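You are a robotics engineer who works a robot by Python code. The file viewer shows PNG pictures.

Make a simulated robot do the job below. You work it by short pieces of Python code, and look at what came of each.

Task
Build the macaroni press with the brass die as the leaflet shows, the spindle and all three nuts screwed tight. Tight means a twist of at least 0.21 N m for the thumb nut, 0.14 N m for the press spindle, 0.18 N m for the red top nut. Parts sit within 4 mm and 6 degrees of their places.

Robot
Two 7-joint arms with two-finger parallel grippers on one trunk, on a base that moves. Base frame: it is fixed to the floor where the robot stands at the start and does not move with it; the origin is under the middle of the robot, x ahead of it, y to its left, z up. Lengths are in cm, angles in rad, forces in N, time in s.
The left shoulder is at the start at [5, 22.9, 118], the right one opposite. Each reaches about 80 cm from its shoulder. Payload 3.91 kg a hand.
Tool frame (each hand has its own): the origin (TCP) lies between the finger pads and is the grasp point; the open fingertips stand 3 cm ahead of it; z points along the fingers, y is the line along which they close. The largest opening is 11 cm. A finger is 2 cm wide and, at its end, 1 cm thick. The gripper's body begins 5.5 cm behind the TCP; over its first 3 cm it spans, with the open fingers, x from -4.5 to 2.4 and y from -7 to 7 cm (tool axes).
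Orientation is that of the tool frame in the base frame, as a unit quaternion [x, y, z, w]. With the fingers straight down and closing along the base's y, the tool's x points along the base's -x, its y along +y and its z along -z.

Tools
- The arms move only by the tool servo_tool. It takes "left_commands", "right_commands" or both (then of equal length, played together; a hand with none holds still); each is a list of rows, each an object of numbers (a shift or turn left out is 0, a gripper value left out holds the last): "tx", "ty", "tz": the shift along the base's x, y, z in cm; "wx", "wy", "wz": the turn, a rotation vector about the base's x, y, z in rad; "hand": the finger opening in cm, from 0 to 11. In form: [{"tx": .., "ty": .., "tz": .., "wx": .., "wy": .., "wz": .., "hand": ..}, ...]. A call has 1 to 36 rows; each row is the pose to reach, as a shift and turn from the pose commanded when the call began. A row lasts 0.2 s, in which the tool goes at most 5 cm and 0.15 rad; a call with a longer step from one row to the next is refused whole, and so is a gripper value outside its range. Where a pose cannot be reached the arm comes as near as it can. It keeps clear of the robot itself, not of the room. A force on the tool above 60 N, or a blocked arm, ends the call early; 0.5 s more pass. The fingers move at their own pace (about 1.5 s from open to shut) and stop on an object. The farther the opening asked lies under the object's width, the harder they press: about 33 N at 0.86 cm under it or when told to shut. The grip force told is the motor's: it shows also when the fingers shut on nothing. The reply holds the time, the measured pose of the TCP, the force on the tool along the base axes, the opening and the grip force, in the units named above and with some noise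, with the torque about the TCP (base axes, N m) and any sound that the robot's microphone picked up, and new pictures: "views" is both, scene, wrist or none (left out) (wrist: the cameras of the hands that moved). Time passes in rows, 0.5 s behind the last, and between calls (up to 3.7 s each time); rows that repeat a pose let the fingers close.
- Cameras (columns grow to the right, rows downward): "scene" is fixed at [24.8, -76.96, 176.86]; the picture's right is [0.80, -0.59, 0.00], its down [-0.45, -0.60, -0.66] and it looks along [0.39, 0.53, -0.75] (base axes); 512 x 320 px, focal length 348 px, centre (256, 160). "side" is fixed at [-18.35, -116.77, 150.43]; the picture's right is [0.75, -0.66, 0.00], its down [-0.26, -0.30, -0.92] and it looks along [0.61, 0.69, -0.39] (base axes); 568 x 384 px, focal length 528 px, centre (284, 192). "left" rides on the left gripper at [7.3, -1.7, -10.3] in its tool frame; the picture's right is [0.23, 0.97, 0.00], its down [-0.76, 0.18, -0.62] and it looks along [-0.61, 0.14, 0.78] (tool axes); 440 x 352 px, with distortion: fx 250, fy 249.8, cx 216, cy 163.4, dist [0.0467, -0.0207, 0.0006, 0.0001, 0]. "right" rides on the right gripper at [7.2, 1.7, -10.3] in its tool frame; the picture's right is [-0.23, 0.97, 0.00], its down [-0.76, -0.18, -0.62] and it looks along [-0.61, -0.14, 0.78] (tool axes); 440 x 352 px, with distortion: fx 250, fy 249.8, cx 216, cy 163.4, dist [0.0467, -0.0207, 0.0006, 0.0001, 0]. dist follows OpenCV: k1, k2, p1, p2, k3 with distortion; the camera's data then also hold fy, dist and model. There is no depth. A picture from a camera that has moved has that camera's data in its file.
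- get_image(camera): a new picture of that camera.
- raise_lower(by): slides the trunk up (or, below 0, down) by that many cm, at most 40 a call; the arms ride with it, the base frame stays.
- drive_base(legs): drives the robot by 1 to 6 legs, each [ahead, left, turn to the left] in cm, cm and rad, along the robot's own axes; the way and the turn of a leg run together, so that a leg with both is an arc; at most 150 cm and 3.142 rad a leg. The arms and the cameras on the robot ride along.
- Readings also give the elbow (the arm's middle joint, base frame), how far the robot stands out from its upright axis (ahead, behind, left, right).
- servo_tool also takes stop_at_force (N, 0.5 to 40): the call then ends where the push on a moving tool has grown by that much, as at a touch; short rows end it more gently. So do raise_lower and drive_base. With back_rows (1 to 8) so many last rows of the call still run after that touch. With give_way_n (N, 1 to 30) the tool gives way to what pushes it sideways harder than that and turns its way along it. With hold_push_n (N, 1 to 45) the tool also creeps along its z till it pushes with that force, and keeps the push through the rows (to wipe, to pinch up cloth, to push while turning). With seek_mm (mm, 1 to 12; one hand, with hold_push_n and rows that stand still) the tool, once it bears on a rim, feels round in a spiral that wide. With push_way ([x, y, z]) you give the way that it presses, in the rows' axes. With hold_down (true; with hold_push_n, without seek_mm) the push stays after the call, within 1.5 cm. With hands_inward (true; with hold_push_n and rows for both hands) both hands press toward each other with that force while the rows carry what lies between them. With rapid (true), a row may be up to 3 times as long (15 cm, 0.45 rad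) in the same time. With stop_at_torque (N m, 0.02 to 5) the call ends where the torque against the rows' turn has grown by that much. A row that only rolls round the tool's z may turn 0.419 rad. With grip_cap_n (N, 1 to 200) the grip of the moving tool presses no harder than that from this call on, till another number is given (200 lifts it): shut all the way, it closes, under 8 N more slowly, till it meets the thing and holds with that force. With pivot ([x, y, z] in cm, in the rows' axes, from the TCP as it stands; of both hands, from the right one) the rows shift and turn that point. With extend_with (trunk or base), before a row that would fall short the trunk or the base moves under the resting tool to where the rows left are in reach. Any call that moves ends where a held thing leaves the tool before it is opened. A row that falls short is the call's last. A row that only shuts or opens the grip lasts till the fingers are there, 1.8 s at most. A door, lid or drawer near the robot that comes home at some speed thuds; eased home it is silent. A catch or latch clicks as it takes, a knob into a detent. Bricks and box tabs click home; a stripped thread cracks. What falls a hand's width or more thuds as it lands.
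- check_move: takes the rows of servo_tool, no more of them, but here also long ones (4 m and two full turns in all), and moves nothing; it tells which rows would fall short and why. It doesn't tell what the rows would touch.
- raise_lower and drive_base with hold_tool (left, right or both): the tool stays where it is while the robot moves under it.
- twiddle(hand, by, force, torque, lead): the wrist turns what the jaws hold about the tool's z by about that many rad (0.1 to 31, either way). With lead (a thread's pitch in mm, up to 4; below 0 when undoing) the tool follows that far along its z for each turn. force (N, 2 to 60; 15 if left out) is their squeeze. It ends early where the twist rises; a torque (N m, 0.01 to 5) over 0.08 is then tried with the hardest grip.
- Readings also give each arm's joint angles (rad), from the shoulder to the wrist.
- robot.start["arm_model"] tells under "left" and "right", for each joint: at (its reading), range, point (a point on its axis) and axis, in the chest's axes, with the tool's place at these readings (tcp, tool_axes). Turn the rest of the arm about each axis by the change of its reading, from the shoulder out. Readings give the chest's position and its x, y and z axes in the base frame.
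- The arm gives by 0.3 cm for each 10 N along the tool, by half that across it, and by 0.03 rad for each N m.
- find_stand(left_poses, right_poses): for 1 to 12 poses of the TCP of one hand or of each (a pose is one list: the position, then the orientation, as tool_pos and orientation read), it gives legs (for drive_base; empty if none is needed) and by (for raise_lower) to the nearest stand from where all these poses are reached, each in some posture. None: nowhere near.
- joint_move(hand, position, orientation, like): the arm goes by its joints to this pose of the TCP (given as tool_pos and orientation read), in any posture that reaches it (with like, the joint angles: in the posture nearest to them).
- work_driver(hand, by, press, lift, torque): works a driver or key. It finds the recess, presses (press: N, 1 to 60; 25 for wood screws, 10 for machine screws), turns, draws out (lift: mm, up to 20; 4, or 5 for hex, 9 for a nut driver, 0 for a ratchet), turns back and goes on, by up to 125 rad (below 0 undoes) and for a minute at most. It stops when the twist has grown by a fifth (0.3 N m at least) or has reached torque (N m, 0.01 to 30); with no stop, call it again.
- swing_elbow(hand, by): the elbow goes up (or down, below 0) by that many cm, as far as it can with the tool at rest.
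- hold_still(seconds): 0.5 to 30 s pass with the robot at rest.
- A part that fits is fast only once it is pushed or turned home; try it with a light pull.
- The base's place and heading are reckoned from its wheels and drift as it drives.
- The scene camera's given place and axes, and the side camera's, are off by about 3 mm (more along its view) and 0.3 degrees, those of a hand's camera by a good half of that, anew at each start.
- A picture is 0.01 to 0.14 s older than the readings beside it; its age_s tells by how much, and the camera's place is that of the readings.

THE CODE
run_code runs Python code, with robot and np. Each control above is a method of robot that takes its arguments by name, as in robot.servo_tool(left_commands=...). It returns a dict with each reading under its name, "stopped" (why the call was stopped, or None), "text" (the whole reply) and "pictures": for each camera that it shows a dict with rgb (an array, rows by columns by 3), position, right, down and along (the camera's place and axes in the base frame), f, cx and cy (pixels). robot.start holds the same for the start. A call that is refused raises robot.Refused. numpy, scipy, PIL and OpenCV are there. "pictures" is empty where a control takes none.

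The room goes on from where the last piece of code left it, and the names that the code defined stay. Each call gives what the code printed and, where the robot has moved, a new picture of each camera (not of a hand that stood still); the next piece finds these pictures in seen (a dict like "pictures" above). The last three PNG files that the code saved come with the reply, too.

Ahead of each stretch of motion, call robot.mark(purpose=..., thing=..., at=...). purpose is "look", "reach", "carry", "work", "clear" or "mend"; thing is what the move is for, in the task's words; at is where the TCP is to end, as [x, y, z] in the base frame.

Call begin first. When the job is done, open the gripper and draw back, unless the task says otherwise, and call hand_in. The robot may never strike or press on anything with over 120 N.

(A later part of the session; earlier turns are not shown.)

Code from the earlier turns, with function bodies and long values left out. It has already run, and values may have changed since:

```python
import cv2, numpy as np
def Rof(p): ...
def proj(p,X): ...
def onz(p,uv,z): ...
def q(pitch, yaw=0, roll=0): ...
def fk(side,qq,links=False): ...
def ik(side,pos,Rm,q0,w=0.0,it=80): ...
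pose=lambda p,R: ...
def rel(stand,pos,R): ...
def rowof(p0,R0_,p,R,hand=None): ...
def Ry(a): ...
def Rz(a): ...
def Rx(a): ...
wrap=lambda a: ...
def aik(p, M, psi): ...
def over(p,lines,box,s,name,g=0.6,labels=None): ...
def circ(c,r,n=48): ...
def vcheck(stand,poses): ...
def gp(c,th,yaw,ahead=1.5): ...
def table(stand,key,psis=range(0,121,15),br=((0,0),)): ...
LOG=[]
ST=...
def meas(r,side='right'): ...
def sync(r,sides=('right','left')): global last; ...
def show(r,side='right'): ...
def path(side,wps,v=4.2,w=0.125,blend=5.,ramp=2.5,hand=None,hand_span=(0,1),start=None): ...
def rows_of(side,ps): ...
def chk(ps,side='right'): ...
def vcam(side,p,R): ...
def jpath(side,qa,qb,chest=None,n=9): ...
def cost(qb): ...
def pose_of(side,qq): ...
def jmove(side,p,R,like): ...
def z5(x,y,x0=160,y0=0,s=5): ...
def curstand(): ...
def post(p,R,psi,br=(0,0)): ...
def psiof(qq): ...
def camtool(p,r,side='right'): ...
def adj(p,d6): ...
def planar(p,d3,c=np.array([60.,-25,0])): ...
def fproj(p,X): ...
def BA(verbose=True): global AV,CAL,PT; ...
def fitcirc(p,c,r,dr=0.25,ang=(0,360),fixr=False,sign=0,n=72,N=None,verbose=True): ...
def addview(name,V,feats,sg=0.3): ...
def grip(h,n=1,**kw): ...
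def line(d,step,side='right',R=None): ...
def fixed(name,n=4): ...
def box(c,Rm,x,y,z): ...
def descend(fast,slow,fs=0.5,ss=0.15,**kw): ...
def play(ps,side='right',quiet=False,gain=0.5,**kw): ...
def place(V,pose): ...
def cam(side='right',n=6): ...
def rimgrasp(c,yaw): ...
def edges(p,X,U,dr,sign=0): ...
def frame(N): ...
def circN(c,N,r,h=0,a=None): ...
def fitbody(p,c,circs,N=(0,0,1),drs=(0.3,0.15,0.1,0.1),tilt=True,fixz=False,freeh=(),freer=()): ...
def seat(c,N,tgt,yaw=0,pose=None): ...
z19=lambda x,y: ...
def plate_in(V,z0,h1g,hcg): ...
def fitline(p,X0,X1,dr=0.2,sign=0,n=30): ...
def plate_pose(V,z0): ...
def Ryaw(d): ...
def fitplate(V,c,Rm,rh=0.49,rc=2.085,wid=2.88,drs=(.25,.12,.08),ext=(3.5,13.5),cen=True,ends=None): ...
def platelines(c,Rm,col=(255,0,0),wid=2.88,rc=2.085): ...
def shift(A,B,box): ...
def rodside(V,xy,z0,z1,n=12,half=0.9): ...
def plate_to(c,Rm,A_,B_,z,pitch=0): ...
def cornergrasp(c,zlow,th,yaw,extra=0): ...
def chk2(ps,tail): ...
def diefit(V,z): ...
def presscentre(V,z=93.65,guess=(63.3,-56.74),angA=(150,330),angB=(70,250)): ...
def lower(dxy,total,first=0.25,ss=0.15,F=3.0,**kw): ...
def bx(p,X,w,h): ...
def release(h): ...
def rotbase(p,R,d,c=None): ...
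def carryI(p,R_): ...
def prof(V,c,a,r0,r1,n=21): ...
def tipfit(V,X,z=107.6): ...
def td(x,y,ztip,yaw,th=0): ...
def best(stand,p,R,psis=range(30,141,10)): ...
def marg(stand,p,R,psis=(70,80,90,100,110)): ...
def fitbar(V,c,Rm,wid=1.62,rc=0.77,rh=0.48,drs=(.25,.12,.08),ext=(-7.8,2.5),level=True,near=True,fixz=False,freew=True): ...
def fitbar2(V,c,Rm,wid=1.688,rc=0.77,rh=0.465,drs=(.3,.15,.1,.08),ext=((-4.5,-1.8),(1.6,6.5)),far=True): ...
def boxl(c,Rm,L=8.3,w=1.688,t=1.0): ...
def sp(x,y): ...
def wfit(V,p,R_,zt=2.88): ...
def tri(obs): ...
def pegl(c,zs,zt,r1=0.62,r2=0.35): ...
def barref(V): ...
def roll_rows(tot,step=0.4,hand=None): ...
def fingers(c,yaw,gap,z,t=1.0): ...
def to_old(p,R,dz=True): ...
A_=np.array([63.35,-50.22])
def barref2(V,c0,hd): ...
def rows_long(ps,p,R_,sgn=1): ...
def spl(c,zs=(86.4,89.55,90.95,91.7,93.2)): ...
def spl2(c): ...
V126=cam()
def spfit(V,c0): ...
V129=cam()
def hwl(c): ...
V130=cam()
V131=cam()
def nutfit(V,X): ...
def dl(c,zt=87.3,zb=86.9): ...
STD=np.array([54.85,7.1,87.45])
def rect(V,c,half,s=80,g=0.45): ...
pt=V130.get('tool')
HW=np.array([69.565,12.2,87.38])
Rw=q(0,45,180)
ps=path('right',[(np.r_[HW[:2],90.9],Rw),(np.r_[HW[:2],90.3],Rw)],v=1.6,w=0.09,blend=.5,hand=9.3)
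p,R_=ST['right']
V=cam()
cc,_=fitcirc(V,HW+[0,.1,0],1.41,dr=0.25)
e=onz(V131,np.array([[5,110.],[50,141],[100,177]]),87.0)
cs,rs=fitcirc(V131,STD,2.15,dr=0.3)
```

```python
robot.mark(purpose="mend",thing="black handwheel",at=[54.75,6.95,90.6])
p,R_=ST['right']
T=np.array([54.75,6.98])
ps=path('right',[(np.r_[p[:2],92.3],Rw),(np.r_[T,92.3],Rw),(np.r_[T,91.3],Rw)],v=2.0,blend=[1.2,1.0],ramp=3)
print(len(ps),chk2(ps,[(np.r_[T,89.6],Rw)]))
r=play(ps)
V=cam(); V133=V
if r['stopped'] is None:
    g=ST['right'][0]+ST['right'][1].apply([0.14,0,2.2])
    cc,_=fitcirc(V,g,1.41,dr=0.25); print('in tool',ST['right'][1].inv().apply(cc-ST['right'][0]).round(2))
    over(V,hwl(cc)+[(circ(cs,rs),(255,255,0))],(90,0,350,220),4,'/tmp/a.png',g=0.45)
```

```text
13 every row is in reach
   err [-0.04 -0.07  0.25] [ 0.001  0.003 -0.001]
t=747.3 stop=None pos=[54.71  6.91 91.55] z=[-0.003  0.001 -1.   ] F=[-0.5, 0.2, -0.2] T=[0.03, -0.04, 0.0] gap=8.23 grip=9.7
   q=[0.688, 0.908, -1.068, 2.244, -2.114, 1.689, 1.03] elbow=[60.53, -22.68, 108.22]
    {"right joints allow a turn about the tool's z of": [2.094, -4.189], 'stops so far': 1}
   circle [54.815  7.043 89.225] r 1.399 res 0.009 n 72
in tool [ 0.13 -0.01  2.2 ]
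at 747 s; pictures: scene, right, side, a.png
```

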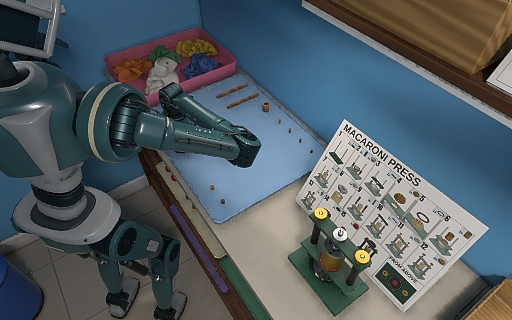

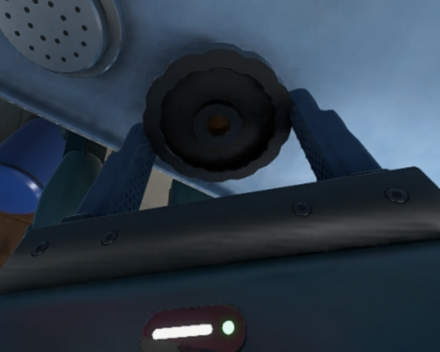

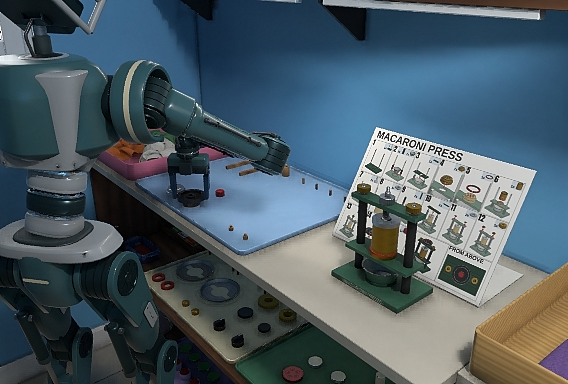

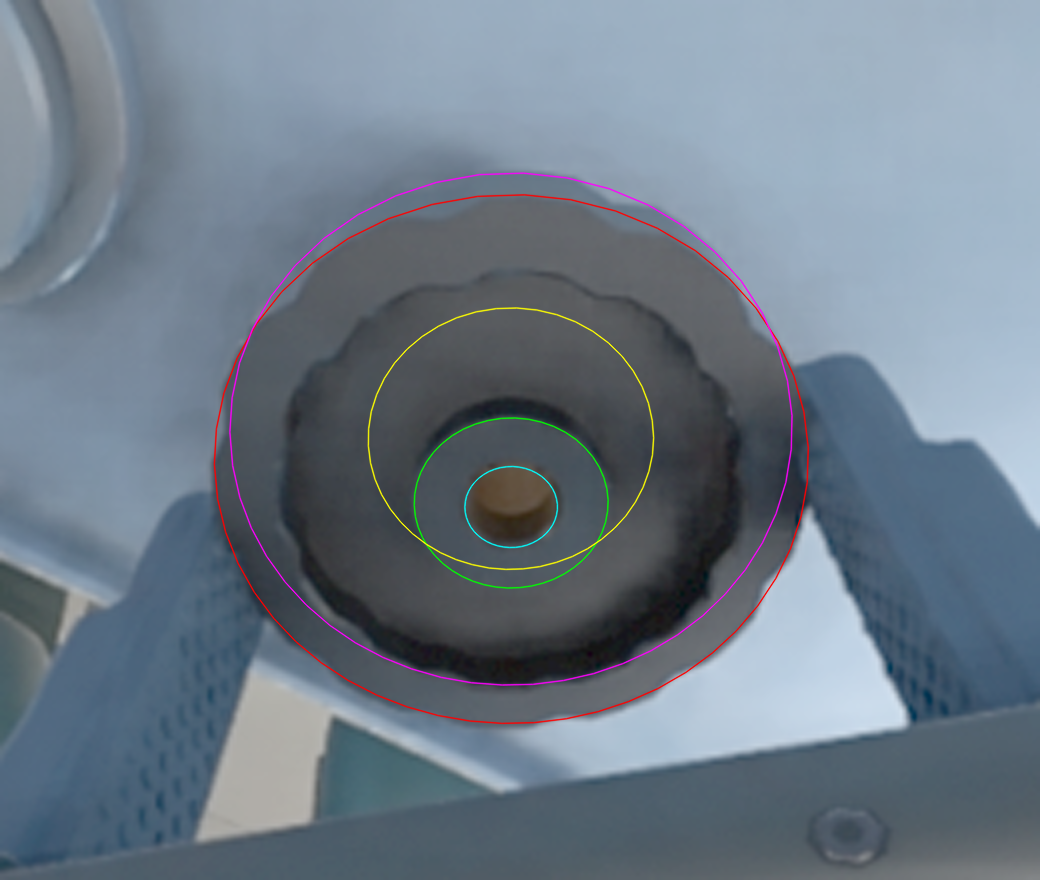

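```python
r=lower([0,0],1.25,first=0.35,ss=0.12,F=2.5)
V=cam()
g=ST['right'][0]+ST['right'][1].apply([0.14,0,2.2])
cc,_=fitcirc(V,g,1.41,dr=0.25); print('in tool',ST['right'][1].inv().apply(cc-ST['right'][0]).round(2))
```

```text
t=748.5 stop=stopped in row 4 (right hand): the force on the tool changed by as much as was asked; the commanded pose now lies on the row's line, as far along as the tool got pos=[54.83  6.88 91.07] z=[-0.003  0.001 -1.   ] F=[0.3, -1.5, 0.5] T=[0.01, -0.01, -0.03] gap=8.23 grip=9.1
   q=[0.679, 0.904, -1.073, 2.236, -2.126, 1.681, 1.028] elbow=[60.26, -22.58, 107.69]
    {"right joints allow a turn about the tool's z of": [2.269, -4.189], 'stops so far': 1, 'stopped in row 4 (right hand)': "the force on the tool changed by as much as was asked; the commanded pose now lies on the row's line, as far along as the tool got"}
   circle [54.915  6.977 88.87 ] r 1.399 res 0.012 n 72
in tool [ 0.13 -0.    2.2 ]
at 749 s; pictures: scene, right, side
```

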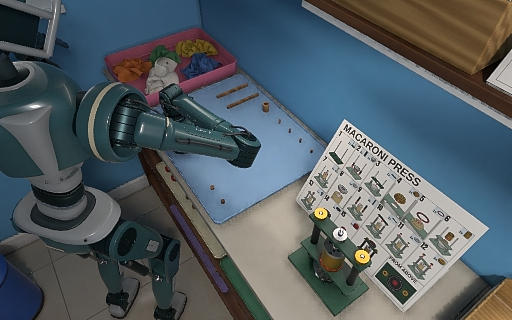

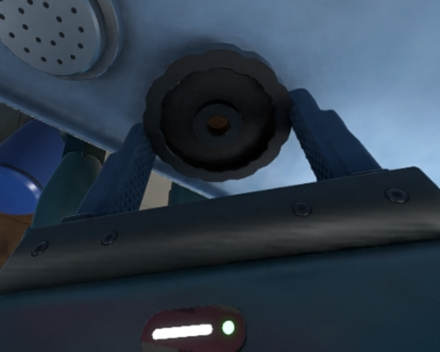

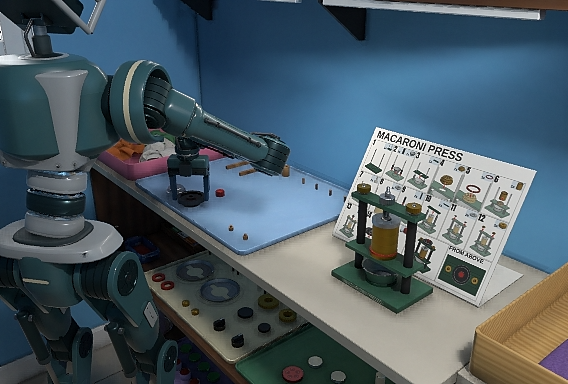

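```python
g_=robot.get_image(camera='right'); print([k for k in g_ if k!='pictures'][:8])
# all stored hand views that see the stand
cands=[]
for k in [k for k in globals() if k.startswith('V') and k[1:].isdigit() and int(k[1:])>=105]:
    v=globals()[k]
    try:
        u=fproj(v,np.array([[54.85,7.05,87.6]]))[0]
        d=(np.array([54.85,7.05,87.6])-v['position'])@Rof(v).T
        if d[2]>0 and 15<u[0]<425 and 15<u[1]<190: cands.append(k); print(k,u.round(0),v['position'].round(1))
    except Exception as e: pass
for z in (87.45,87.85):
    print(z)
    for k in cands:
        v=globals()[k]; c0=onz(V131,proj(V131,cs),z)
        c_,r_=fitcirc(v,c0,2.2,dr=0.3,verbose=False); print('  ',k,c_.round(2),round(r_,2))
cb,rb=fitcirc(V131,np.array([54.9,7.1,86.42]),2.75,dr=0.4,ang=(-40,90),sign=1)
```

```text
['stopped', 'text', 'taken']
V131 [100. 129.] [ 73.2   8.5 111.2]
V133 [217. 113.] [ 60.9  10.9 101.7]
87.45
   V131 [54.82  7.04 87.45] 2.22
   V133 [55.11  7.37 87.45] 2.21
87.85
   V131 [55.13  7.07 87.85] 2.18
   V133 [55.51  7.27 87.85] 2.17
   circle [55.053  7.073 86.42 ] r 2.623 res 0.002 n 26
at 749 s; pictures: none, as the robot has not moved
```

```python
r=grip(9.0)
p,R_=ST['right']; pm,_=meas(r)
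tgt=np.r_[cc[:2],90.05]
ps=path('right',[(tgt,Rw)],v=0.6,ramp=1.5)
r=play(ps)
V=cam(); cc2,_=fitcirc(V,cc,1.41,dr=0.25); print('in tool',ST['right'][1].inv().apply(cc2-ST['right'][0]).round(2))
r=grip(7.4,grip_cap_n=18)
V=cam(); V134=V; cc2,_=fitcirc(V,cc,1.41,dr=0.25); INH=ST['right'][1].inv().apply(cc2-ST['right'][0]); print('in tool',INH.round(2))
over(V,hwl(cc2),(90,0,350,220),4,'/tmp/a.png',g=0.45)
```

```text
t=749.1 stop=None pos=[54.83  6.88 91.06] z=[ 0.  0. -1.] F=[-0.2, 0.7, 0.0] T=[0.0, 0.0, 0.06] gap=9.01 grip=0.1
   q=[0.679, 0.904, -1.075, 2.236, -2.126, 1.681, 1.028] elbow=[60.26, -22.58, 107.69]
    {"right joints allow a turn about the tool's z of": [2.269, -4.189], 'stops so far': 1}
   err [-0.105 -0.037 -0.07 ] [ 0.001  0.003 -0.001]
t=750.2 stop=None pos=[54.81  6.94 89.98] z=[-0.003  0.001 -1.   ] F=[0.9, 0.1, -0.1] T=[0.0, -0.01, 0.01] gap=9.01 grip=0.1
   q=[0.665, 0.901, -1.087, 2.213, -2.149, 1.656, 1.014] elbow=[60.08, -22.58, 107.67]
    {"right joints allow a turn about the tool's z of": [2.269, -4.189], 'stops so far': 1}
   circle [54.797  7.017 88.87 ] r 1.389 res 0.009 n 72
in tool [-0.   -0.09  1.15]
t=751.4 stop=None pos=[54.83  6.96 89.99] z=[ 0.003  0.003 -1.   ] F=[-0.5, -0.2, -0.3] T=[-0.01, 0.03, 0.01] gap=8.2 grip=16.1
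   q=[0.665, 0.904, -1.087, 2.217, -2.154, 1.651, 1.007] elbow=[60.19, -22.8, 107.54]
    {"right joints allow a turn about the tool's z of": [2.269, -4.189], 'stops so far': 1}
   circle [54.869  6.974 88.87 ] r 1.392 res 0.009 n 72
in tool [ 0.02 -0.    1.15]
at 751 s; pictures: scene, right, side, a.png
```

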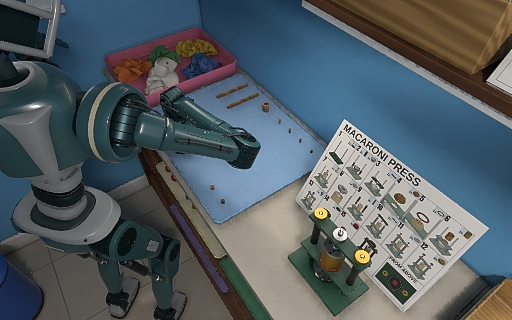

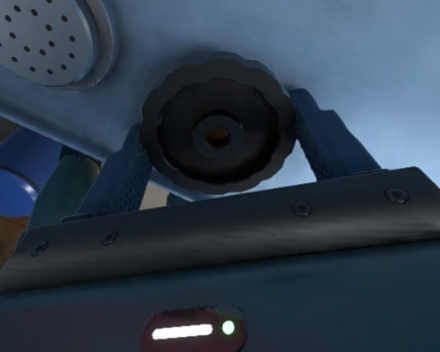

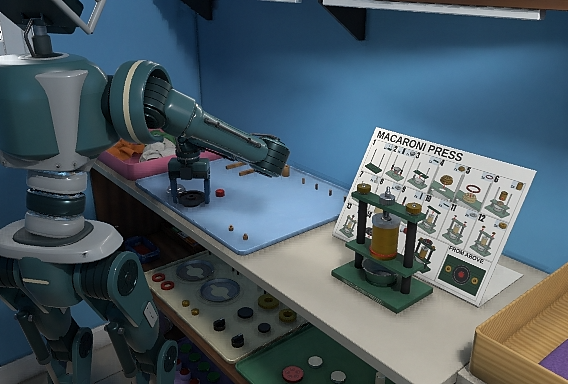

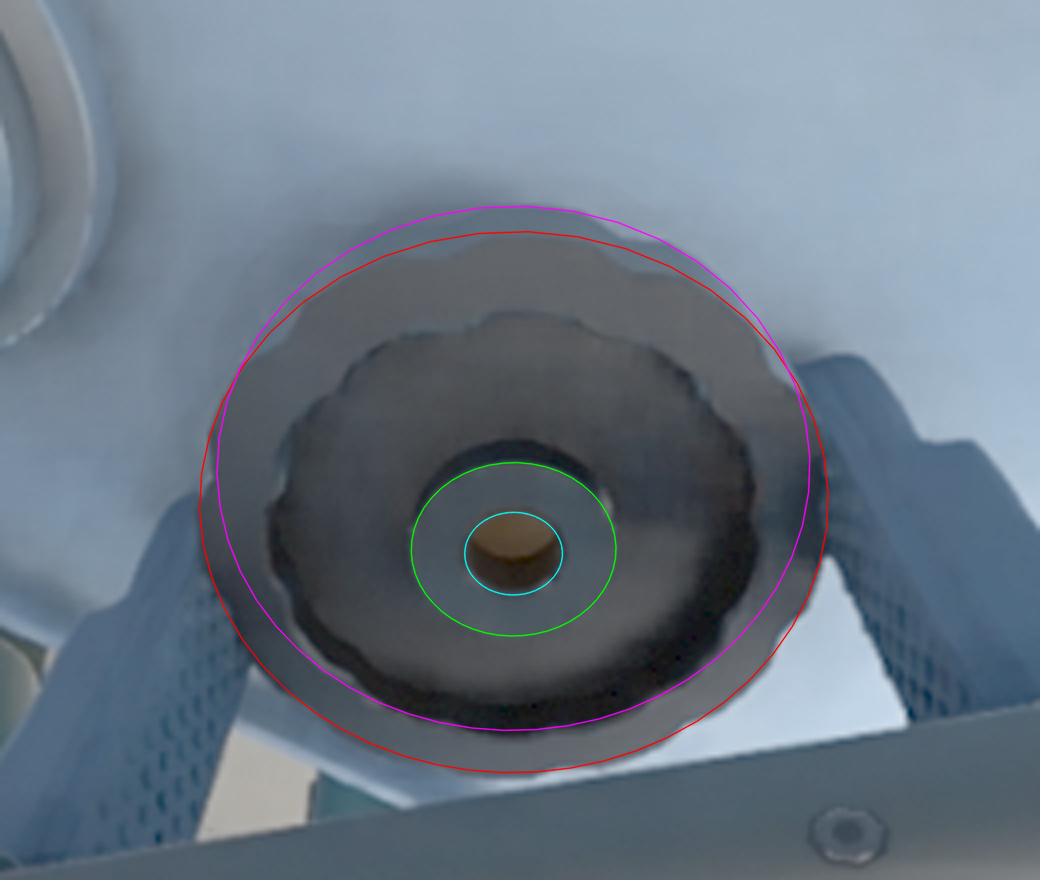

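```python
robot.mark(purpose="carry",thing="black handwheel",at=[63.02,-56.72,109.3])
p,R_=ST['right']; Rp=q(0,55,180)
T=np.array([63.02,-56.70])
ps=path('right',[(np.r_[p[:2],94.],Rw),(np.array([58.5,-14,96.]),q(0,48,180)),(np.array([62.5,-36,113.6]),q(0,53,180)),(np.r_[T,113.4],Rp),(np.r_[T,111.9],Rp)],v=3.0,blend=[2.5,8.,8.,1.2],ramp=3)
print(len(ps),chk2(ps,[(np.r_[T,109.2],Rp)]))
print(np.array([a for a,_,_ in ps])[::3].round(1))
r=play(ps)
V=cam(); V135=V
if r['stopped'] is None:
    g=ST['right'][0]+ST['right'][1].apply(INH)
    cc,_=fitcirc(V,g,1.41,dr=0.25); print('in tool',ST['right'][1].inv().apply(cc-ST['right'][0]).round(2))
    print('nutA',nutfit(V,A_).round(3), 'ref',nutfit(V126,A_).round(3))
    over(V,hwl(cc)+[(circ([63.02,-56.7,109.22],0.33),(255,255,0)),(circ(np.r_[A_[:2],107.2],1.49),(255,255,0))],(90,0,350,220),4,'/tmp/a.png',g=0.45)
```

```text
28 every row is in reach
[[ 54.9   7.   90.5]
 [ 55.6   2.9  94.4]
 [ 57.1  -5.8  95.2]
 [ 58.6 -14.2  97.3]
 [ 59.9 -21.6 102.1]
 [ 61.1 -28.4 107.5]
 [ 62.2 -35.9 112.1]
 [ 62.7 -44.6 113.5]
 [ 62.9 -53.4 113.4]
 [ 63.  -56.7 111.9]]
   err [-0.08 -0.11 -0.33] [-0.003  0.001  0.008]
t=757.4 stop=None pos=[ 62.94 -56.81 111.57] z=[-0.001 -0.003 -1.   ] F=[0.2, -0.3, -0.8] T=[0.03, -0.03, 0.02] gap=8.2 grip=15.8
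   q=[1.018, 2.302, -1.435, 1.183, -1.127, 1.449, -1.44] elbow=[37.21, -41.31, 133.51]
    {"right joints allow a turn about the tool's z of": [5.411, -1.571], 'stops so far': 1}
   circle [ 62.987 -56.744 110.59 ] r 1.395 res 0.01 n 72
in tool [ 0.02 -0.    1.15]
nutA [ 63.326 -50.218 107.2  ] ref [ 63.29  -50.142 107.2  ]
at 757 s; pictures: scene, right, side, a.png
```

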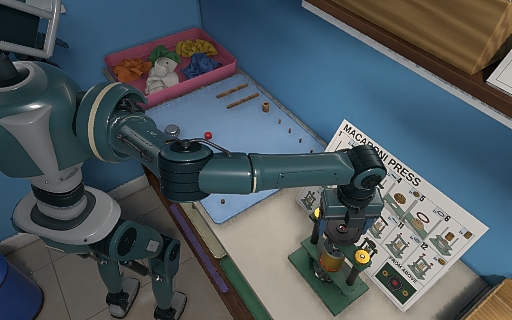

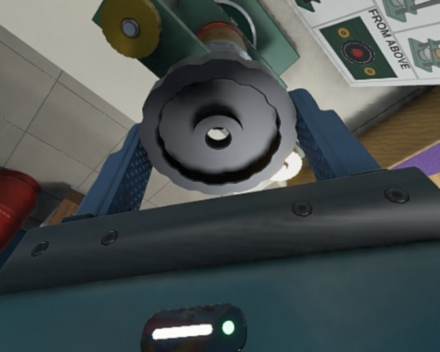

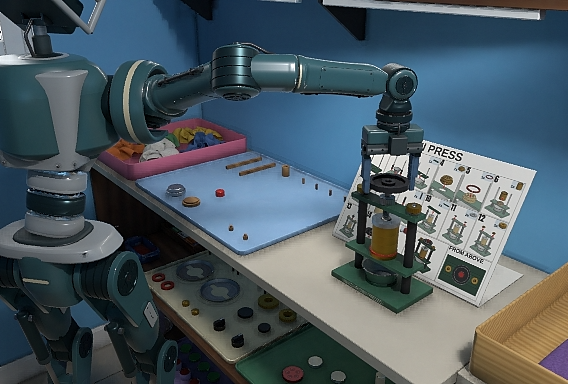

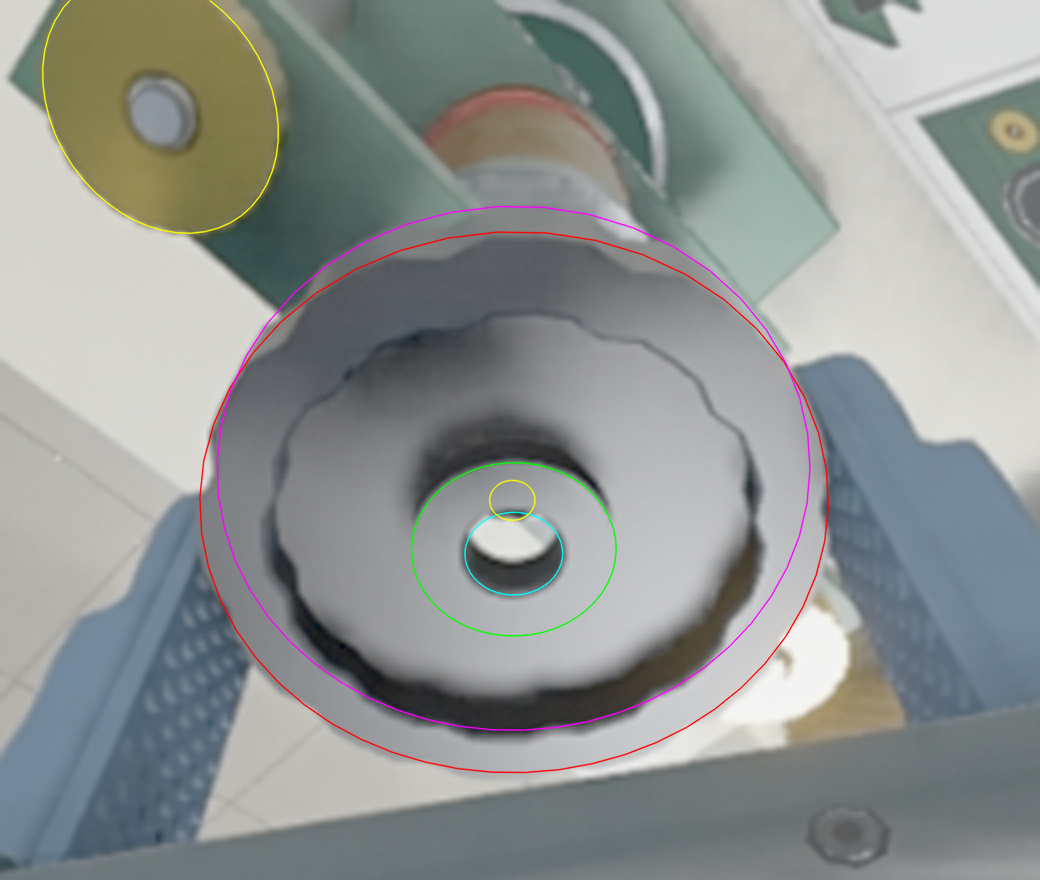

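```python
r=lower([0.07,0.0],0.95,first=0.25,ss=0.2,F=3.0)
V=cam(); V136=V
g=ST['right'][0]+ST['right'][1].apply(INH)
cc,_=fitcirc(V,g,1.41,dr=0.25); print('in tool',ST['right'][1].inv().apply(cc-ST['right'][0]).round(2))
na=nutfit(V,A_); print('nutA',na.round(3),'-> stub',(na[:2]-[63.29,-50.142]+[63.028,-56.67]).round(3))
over(V,[(circ(cc,0.7),(0,255,255)),(circ(np.r_[cc[:2],109.22],0.33),(255,255,0))],(188,105,248,165),14,'/tmp/a.png',g=0.7)
over(V,[],(188,105,248,165),14,'/tmp/b.png',g=0.7)
```

```text
err [0.05  0.055 0.085] [-0.    -0.001  0.004]
t=758.8 stop=None pos=[ 63.1  -56.7  110.87] z=[ 0.001 -0.002 -1.   ] F=[-0.2, -0.4, -0.4] T=[-0.05, -0.01, -0.04] gap=8.2 grip=16.0
   q=[1.028, 2.295, -1.456, 1.189, -1.129, 1.429, -1.435] elbow=[36.82, -41.65, 133.41]
    {"right joints allow a turn about the tool's z of": [5.411, -1.571], 'stops so far': 1}
   circle [ 63.062 -56.738 109.64 ] r 1.389 res 0.012 n 72
in tool [ 0.02 -0.    1.15]
nutA [ 63.298 -50.26  107.2  ] -> stub [ 63.036 -56.788]
at 759 s; pictures: scene, right, side, a.png, b.png
```

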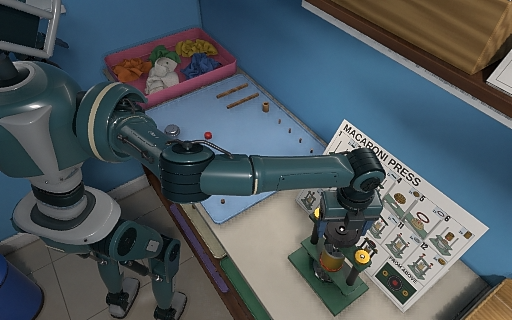

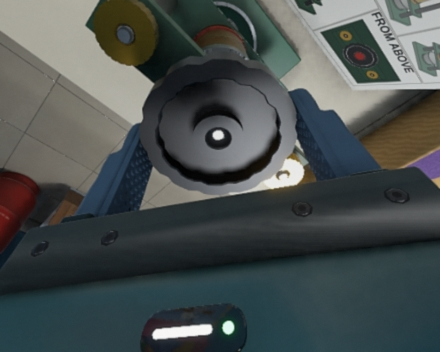

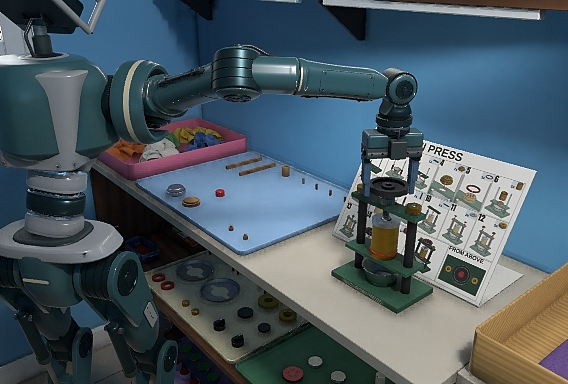

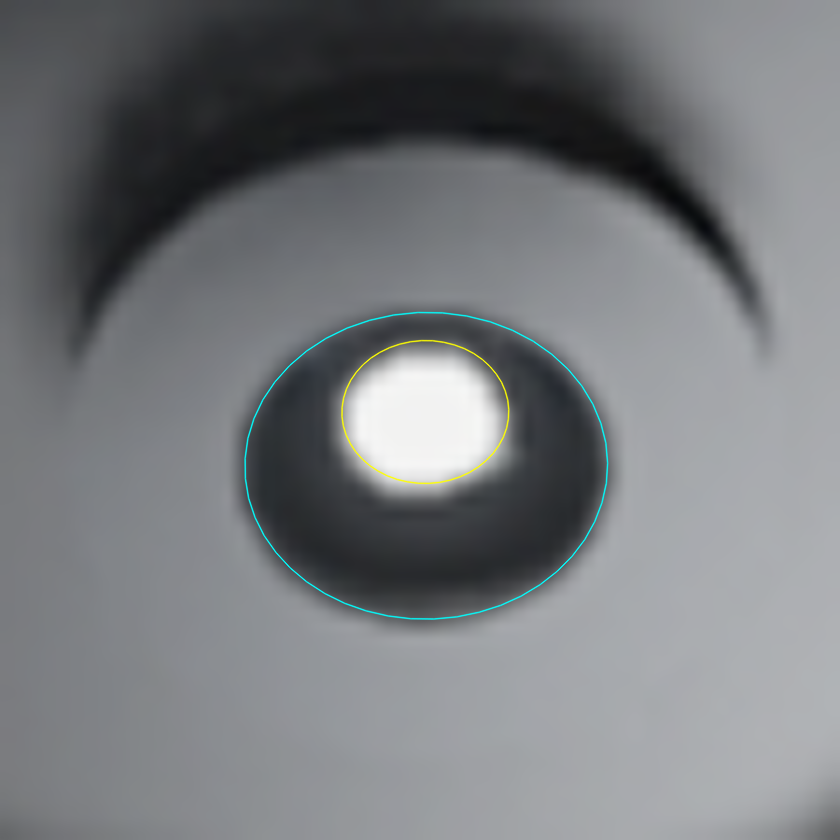

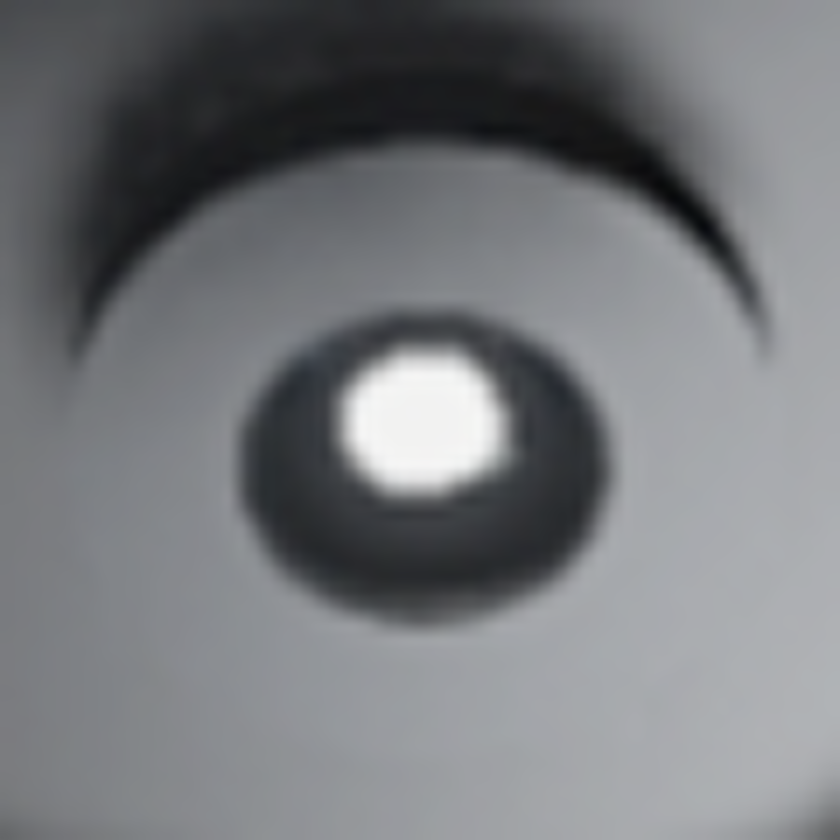

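```python
r=lower([-0.025,-0.04],1.85,first=0.25,ss=0.16,F=3.5)
V=cam(); V137=V
g=ST['right'][0]+ST['right'][1].apply(INH)
cc,_=fitcirc(V,g,1.41,dr=0.25); print('in tool',ST['right'][1].inv().apply(cc-ST['right'][0]).round(2))
over(V,[(circ(cc,0.7),(0,255,255)),(circ(np.r_[cc[:2],109.22],0.33),(255,255,0))],(178,105,258,175),11,'/tmp/a.png',g=0.7)
S=fixed('side'); u=proj(S,[63.02,-56.72,107.5]).astype(int)
over(S,[],(u[0]-50,u[1]-35,u[0]+50,u[1]+35),9,'/tmp/b.png',g=0.7)
```

```text
t=761.5 stop=stopped in row 11 (right hand): the force on the tool changed by as much as was asked; the commanded pose now lies on the row's line, as far along as the tool got pos=[ 63.19 -56.68 109.4 ] z=[ 0.001 -0.002 -1.   ] F=[0.5, -0.6, 0.3] T=[0.02, 0.03, -0.01] gap=8.2 grip=16.3
   q=[1.047, 2.286, -1.496, 1.201, -1.133, 1.396, -1.431] elbow=[37.04, -41.62, 132.77]
    {"right joints allow a turn about the tool's z of": [5.411, -1.571], 'stops so far': 1, 'stopped in row 11 (right hand)': "the force on the tool changed by as much as was asked; the commanded pose now lies on the row's line, as far along as the tool got"}
   circle [ 63.241 -56.619 108.255] r 1.344 res 0.032 n 72
in tool [0.08 0.01 1.15]
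at 762 s; pictures: scene, right, side, a.png, b.png
```

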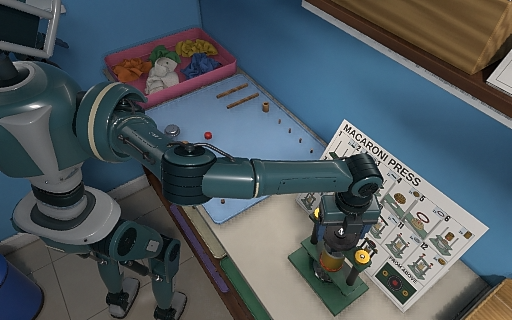

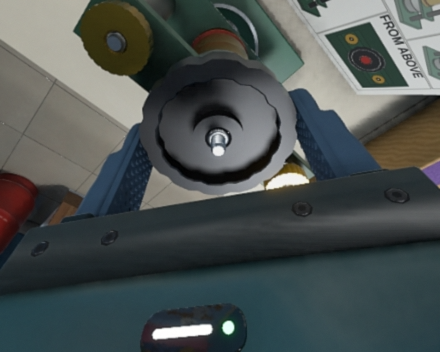

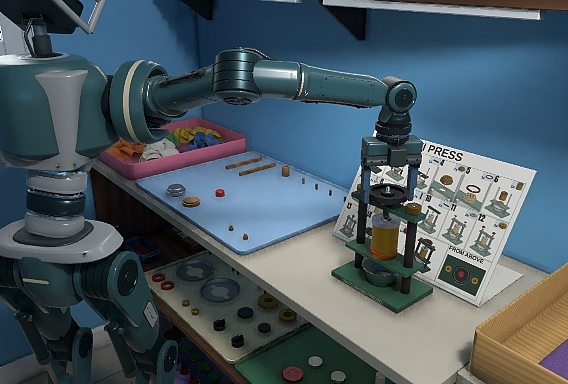

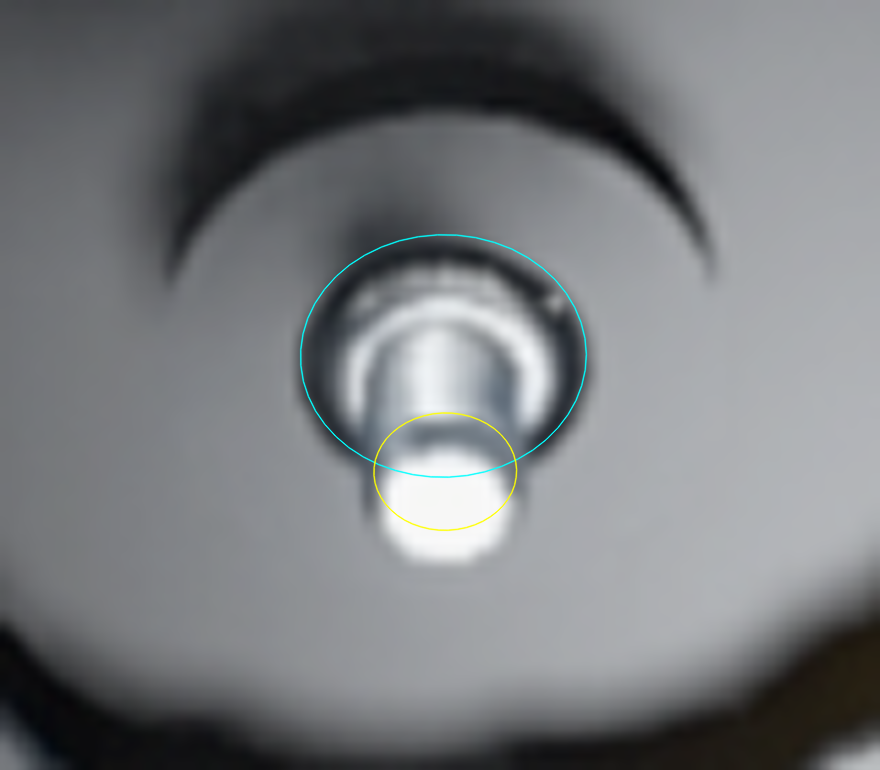

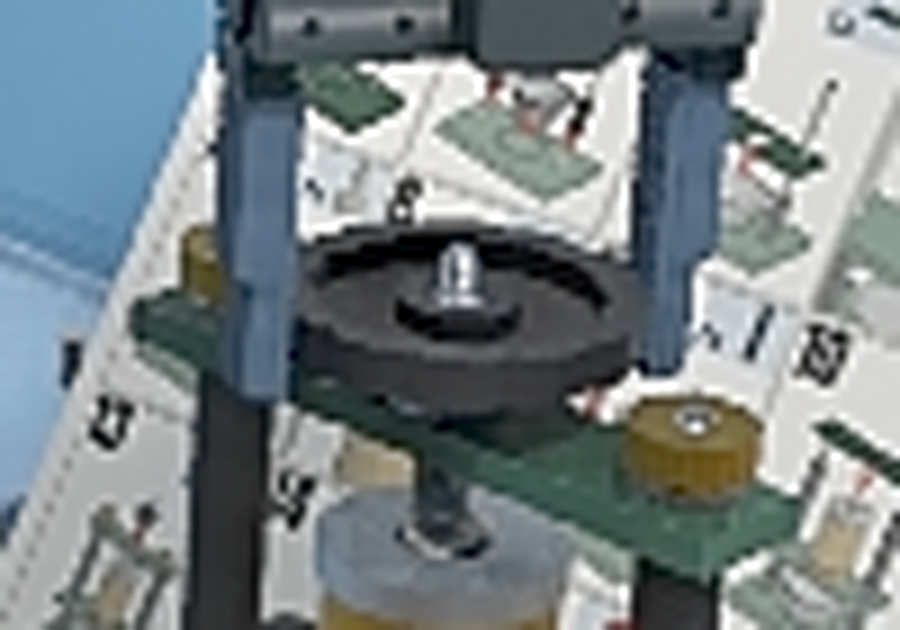

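```python
robot.mark(purpose="clear",thing="black handwheel",at=[63.1,-56.7,114.])
r=grip(9.3,grip_cap_n=200)
V=cam(); V138=V
over(V,[],(130,40,310,200),5,'/tmp/a.png',g=0.7)
print('nutA',nutfit(V,A_).round(3))
robot.mark(purpose="reach",thing="red top nut",at=[65.1,6.6,89.7])
p,R_=ST['right']; Rp=q(0,55,180)
RN=np.array([65.1,6.6,88.2])
ps=path('right',[(np.r_[p[:2],114.6],Rp),(np.array([63.6,-34,114.]),Rp),(np.array([65.0,4.,98.]),Rp),(np.r_[RN[:2],95.],Rp),(np.r_[RN[:2],92.6],Rp)],v=4.0,blend=[1.8,10.,4.,1.5],ramp=3,hand=4.4,hand_span=(0.3,0.85))
print(len(ps),chk2(ps,[(np.r_[RN[:2],89.5],Rp)]))
print(np.array([a for a,_,_ in ps])[:8].round(1))
r=play(ps)
V=cam(); V139=V
over(V,[(circ(RN-[0,0,0.2],1.3),(0,255,0)),(circ(np.r_[RN[:2],86.42],1.3),(0,255,255))],(170,50,270,150),9,'/tmp/b.png',g=0.6)
```

```text
t=762.1 stop=None pos=[ 63.19 -56.67 109.4 ] z=[ 0.001 -0.002 -1.   ] F=[-1.1, -0.6, -0.8] T=[0.01, 0.0, 0.0] gap=9.3 grip=0.2
   q=[1.047, 2.286, -1.496, 1.201, -1.133, 1.396, -1.431] elbow=[37.04, -41.62, 132.77]
    {"right joints allow a turn about the tool's z of": [5.411, -1.571], 'stops so far': 1}
nutA [ 63.354 -50.172 107.2  ]
22 every row is in reach
[[ 63.2 -56.7 110.1]
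 [ 63.2 -56.7 112. ]
 [ 63.2 -55.3 114.5]
 [ 63.3 -51.4 114.5]
 [ 63.4 -47.5 114.4]
 [ 63.4 -43.6 114.2]
 [ 63.5 -39.7 114. ]
 [ 63.6 -35.8 113.4]]
   err [-0.08 -0.03  0.1 ] [ 0.003 -0.005 -0.001]
t=766.8 stop=None pos=[65.02  6.57 92.7 ] z=[ 0.005  0.003 -1.   ] F=[1.2, 0.4, -0.1] T=[0.03, 0.01, -0.01] gap=4.39 grip=0.0
   q=[0.634, 0.897, -0.791, 1.974, -2.079, 1.735, 0.501] elbow=[59.95, -22.65, 107.8]
    {"right joints allow a turn about the tool's z of": [2.618, -3.491], 'stops so far': 1}
at 767 s; pictures: scene, right, side, a.png, b.png
```

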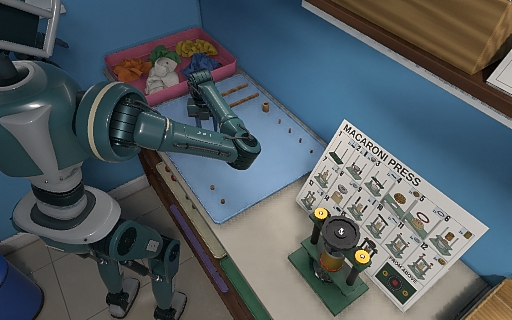

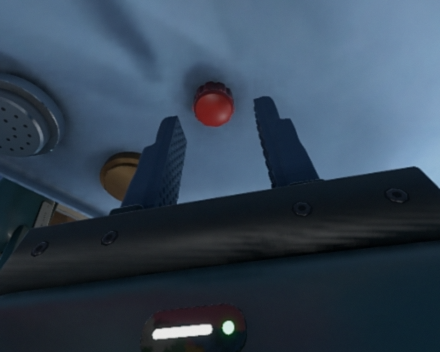

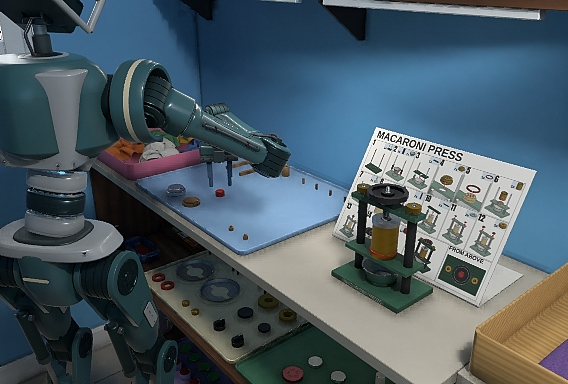

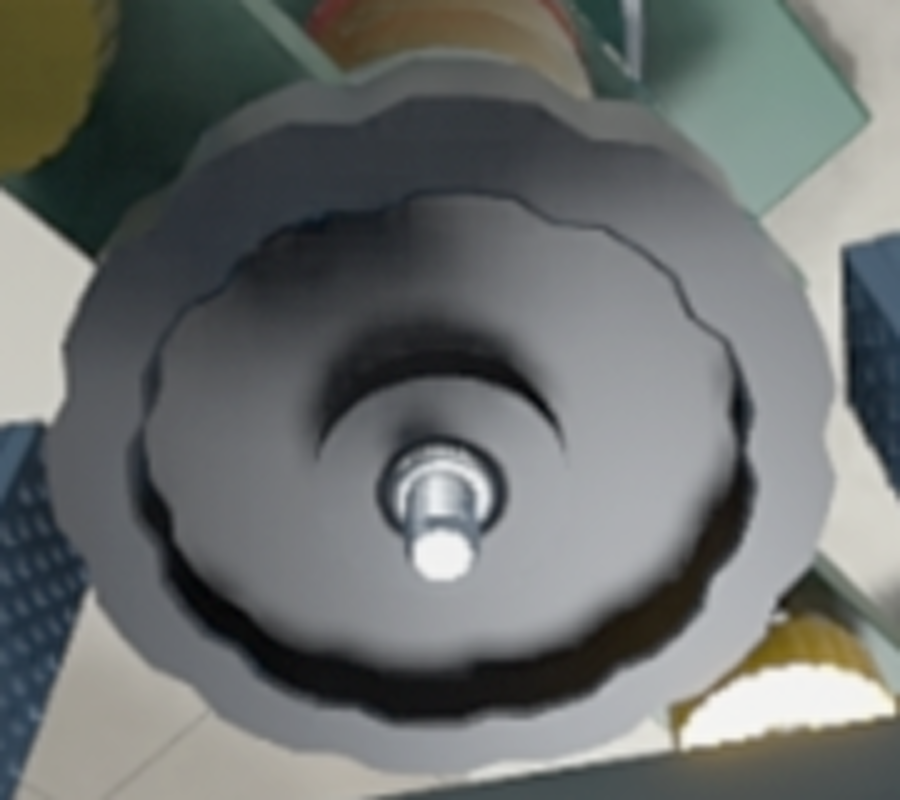

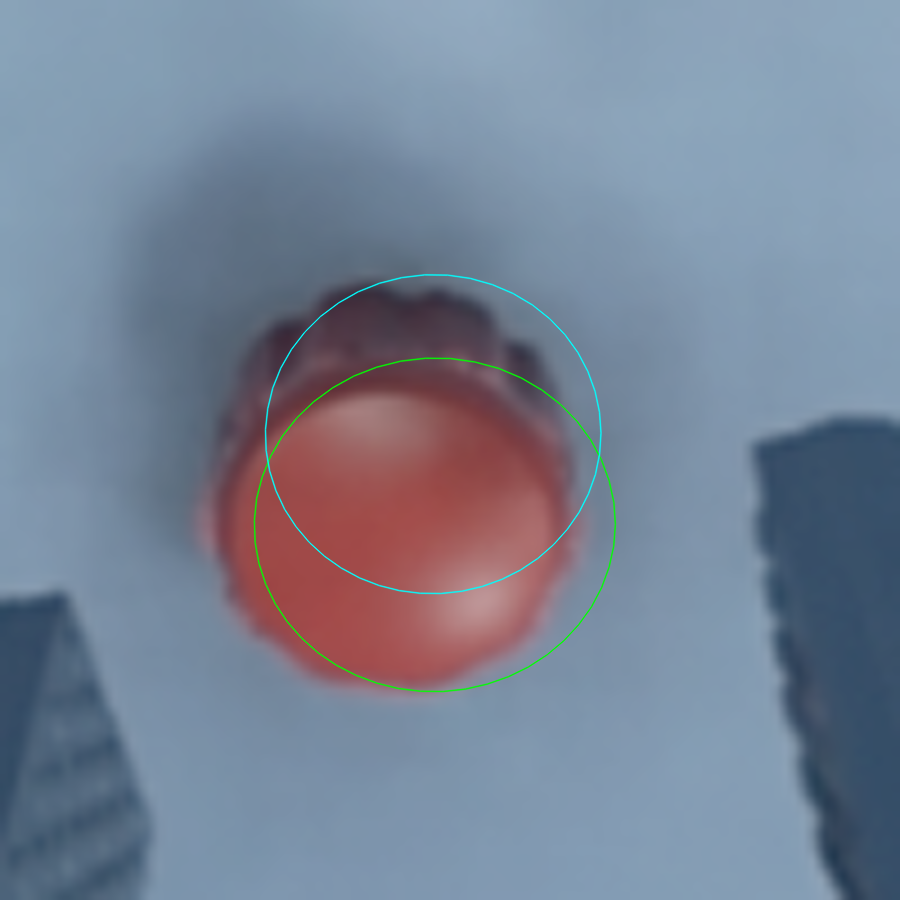

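```python
c0=np.array([64.85,6.72,86.42])
cb,rb=fitcirc(V,c0,1.33,dr=0.25,ang=(-20,130),sign=1)
cb2,_=fitcirc(V,c0,1.33,dr=0.25,ang=(-20,130),sign=1,fixr=True)
for z in (87.8,88.0,88.2):
    ct,rt=fitcirc(V,np.r_[cb2[:2],z],1.33,dr=0.25,ang=(150,320))
over(V,[(circ(np.r_[cb2[:2],88.0],1.33),(0,255,0)),(circ(cb2,1.33),(0,255,255))],(180,65,250,135),12,'/tmp/b.png',g=0.6)
S=fixed('side',8); u=proj(S,[63.02,-56.72,107.5]).astype(int)
over(S,[],(u[0]-50,u[1]-35,u[0]+50,u[1]+35),9,'/tmp/a.png',g=0.7)
```

```text
circle [64.798  6.745 86.42 ] r 1.372 res 0.012 n 30
   circle [64.83   6.781 86.42 ] r 1.33 res 0.017 n 30
   circle [64.802  6.759 87.8  ] r 1.291 res 0.019 n 34
   circle [64.881  6.83  88.   ] r 1.281 res 0.019 n 34
   circle [64.953  6.89  88.2  ] r 1.259 res 0.02 n 34
at 767 s; pictures: b.png, a.png
```

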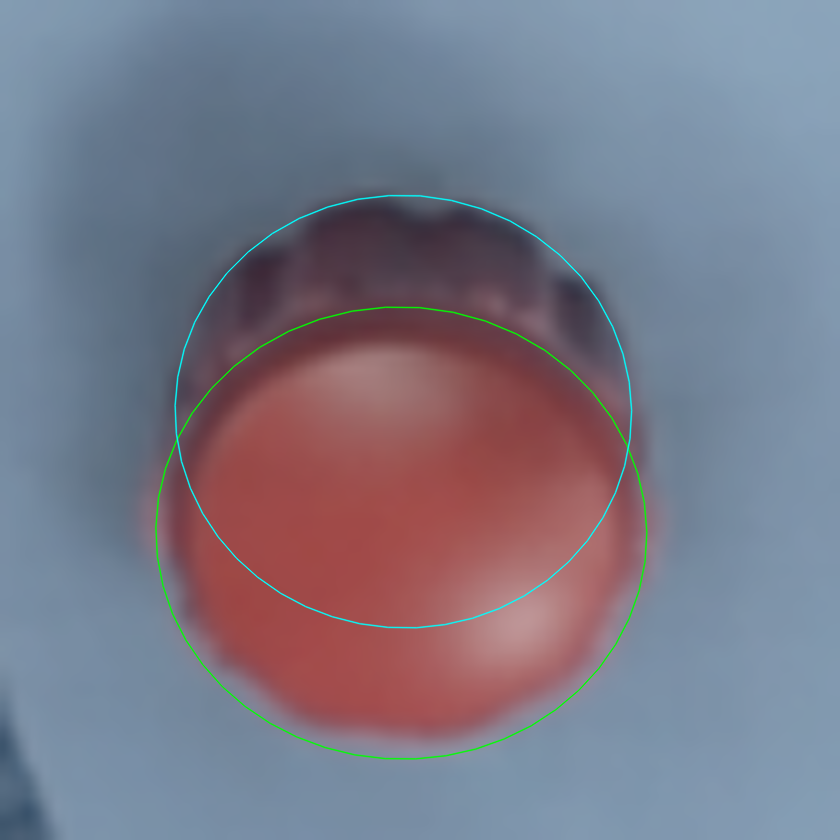

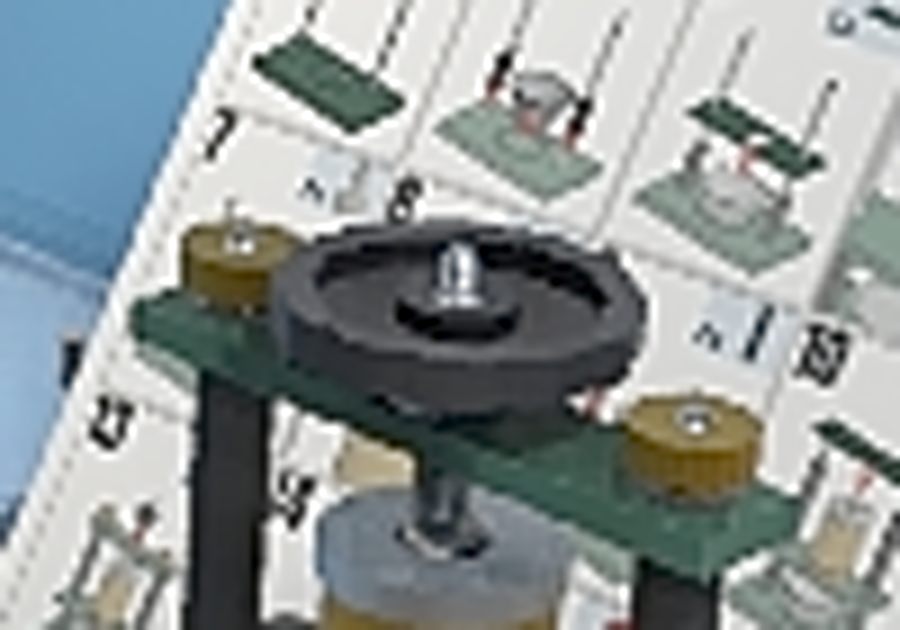

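```python
RN=np.array([64.83,6.78,86.42])
ps=path('right',[(np.r_[RN[:2],91.2],Rp),(np.r_[RN[:2],90.3],Rp)],v=1.4,blend=.5,ramp=2,hand=3.6)
r=play(ps)
V=cam(); cb,_=fitcirc(V,RN,1.33,dr=0.25,ang=(-20,130),sign=1,fixr=True)
p,R_=ST['right']; print('in tool',R_.inv().apply(cb-p).round(2))
d=np.clip(cb[:2]-p[:2],-.3,.3)
r=lower(d,p[2]-89.62,first=0.3,ss=0.2,F=3.5)
V=cam(); cb,_=fitcirc(V,cb,1.33,dr=0.25,ang=(-20,130),sign=1,fixr=True)
p,R_=ST['right']; print('in tool',R_.inv().apply(cb-p).round(2))
over(V,[(circ(np.r_[cb[:2],87.85],1.33),(0,255,0)),(circ(cb,1.33),(0,255,255))],(160,70,280,170),8,'/tmp/b.png',g=0.6)
```

```text
err [-0.04  0.01 -0.08] [ 0.003 -0.005 -0.001]
t=767.9 stop=None pos=[64.79  6.79 90.22] z=[ 0.005  0.003 -1.   ] F=[0.3, 0.1, 0.0] T=[-0.02, 0.0, -0.01] gap=3.59 grip=0.0
   q=[0.597, 0.881, -0.822, 1.944, -2.126, 1.681, 0.492] elbow=[59.34, -22.72, 106.67]
    {"right joints allow a turn about the tool's z of": [2.793, -3.665], 'stops so far': 1}
   circle [64.83   6.739 86.42 ] r 1.33 res 0.017 n 30
in tool [-0.04  0.04  3.84]
   err [-0.01  -0.099 -0.15 ] [ 0.001 -0.003 -0.001]
t=768.8 stop=None pos=[64.82  6.64 89.47] z=[ 0.005  0.003 -1.   ] F=[-1.1, -0.6, 0.1] T=[0.05, 0.03, 0.0] gap=3.59 grip=0.0
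   q=[0.588, 0.88, -0.829, 1.934, -2.138, 1.665, 0.489] elbow=[59.01, -22.95, 106.67]
    {"right joints allow a turn about the tool's z of": [2.793, -3.665], 'stops so far': 1}
   circle [64.858  6.695 86.42 ] r 1.33 res 0.021 n 30
in tool [-0.03  0.04  3.2 ]
at 769 s; pictures: scene, right, side, b.png
```

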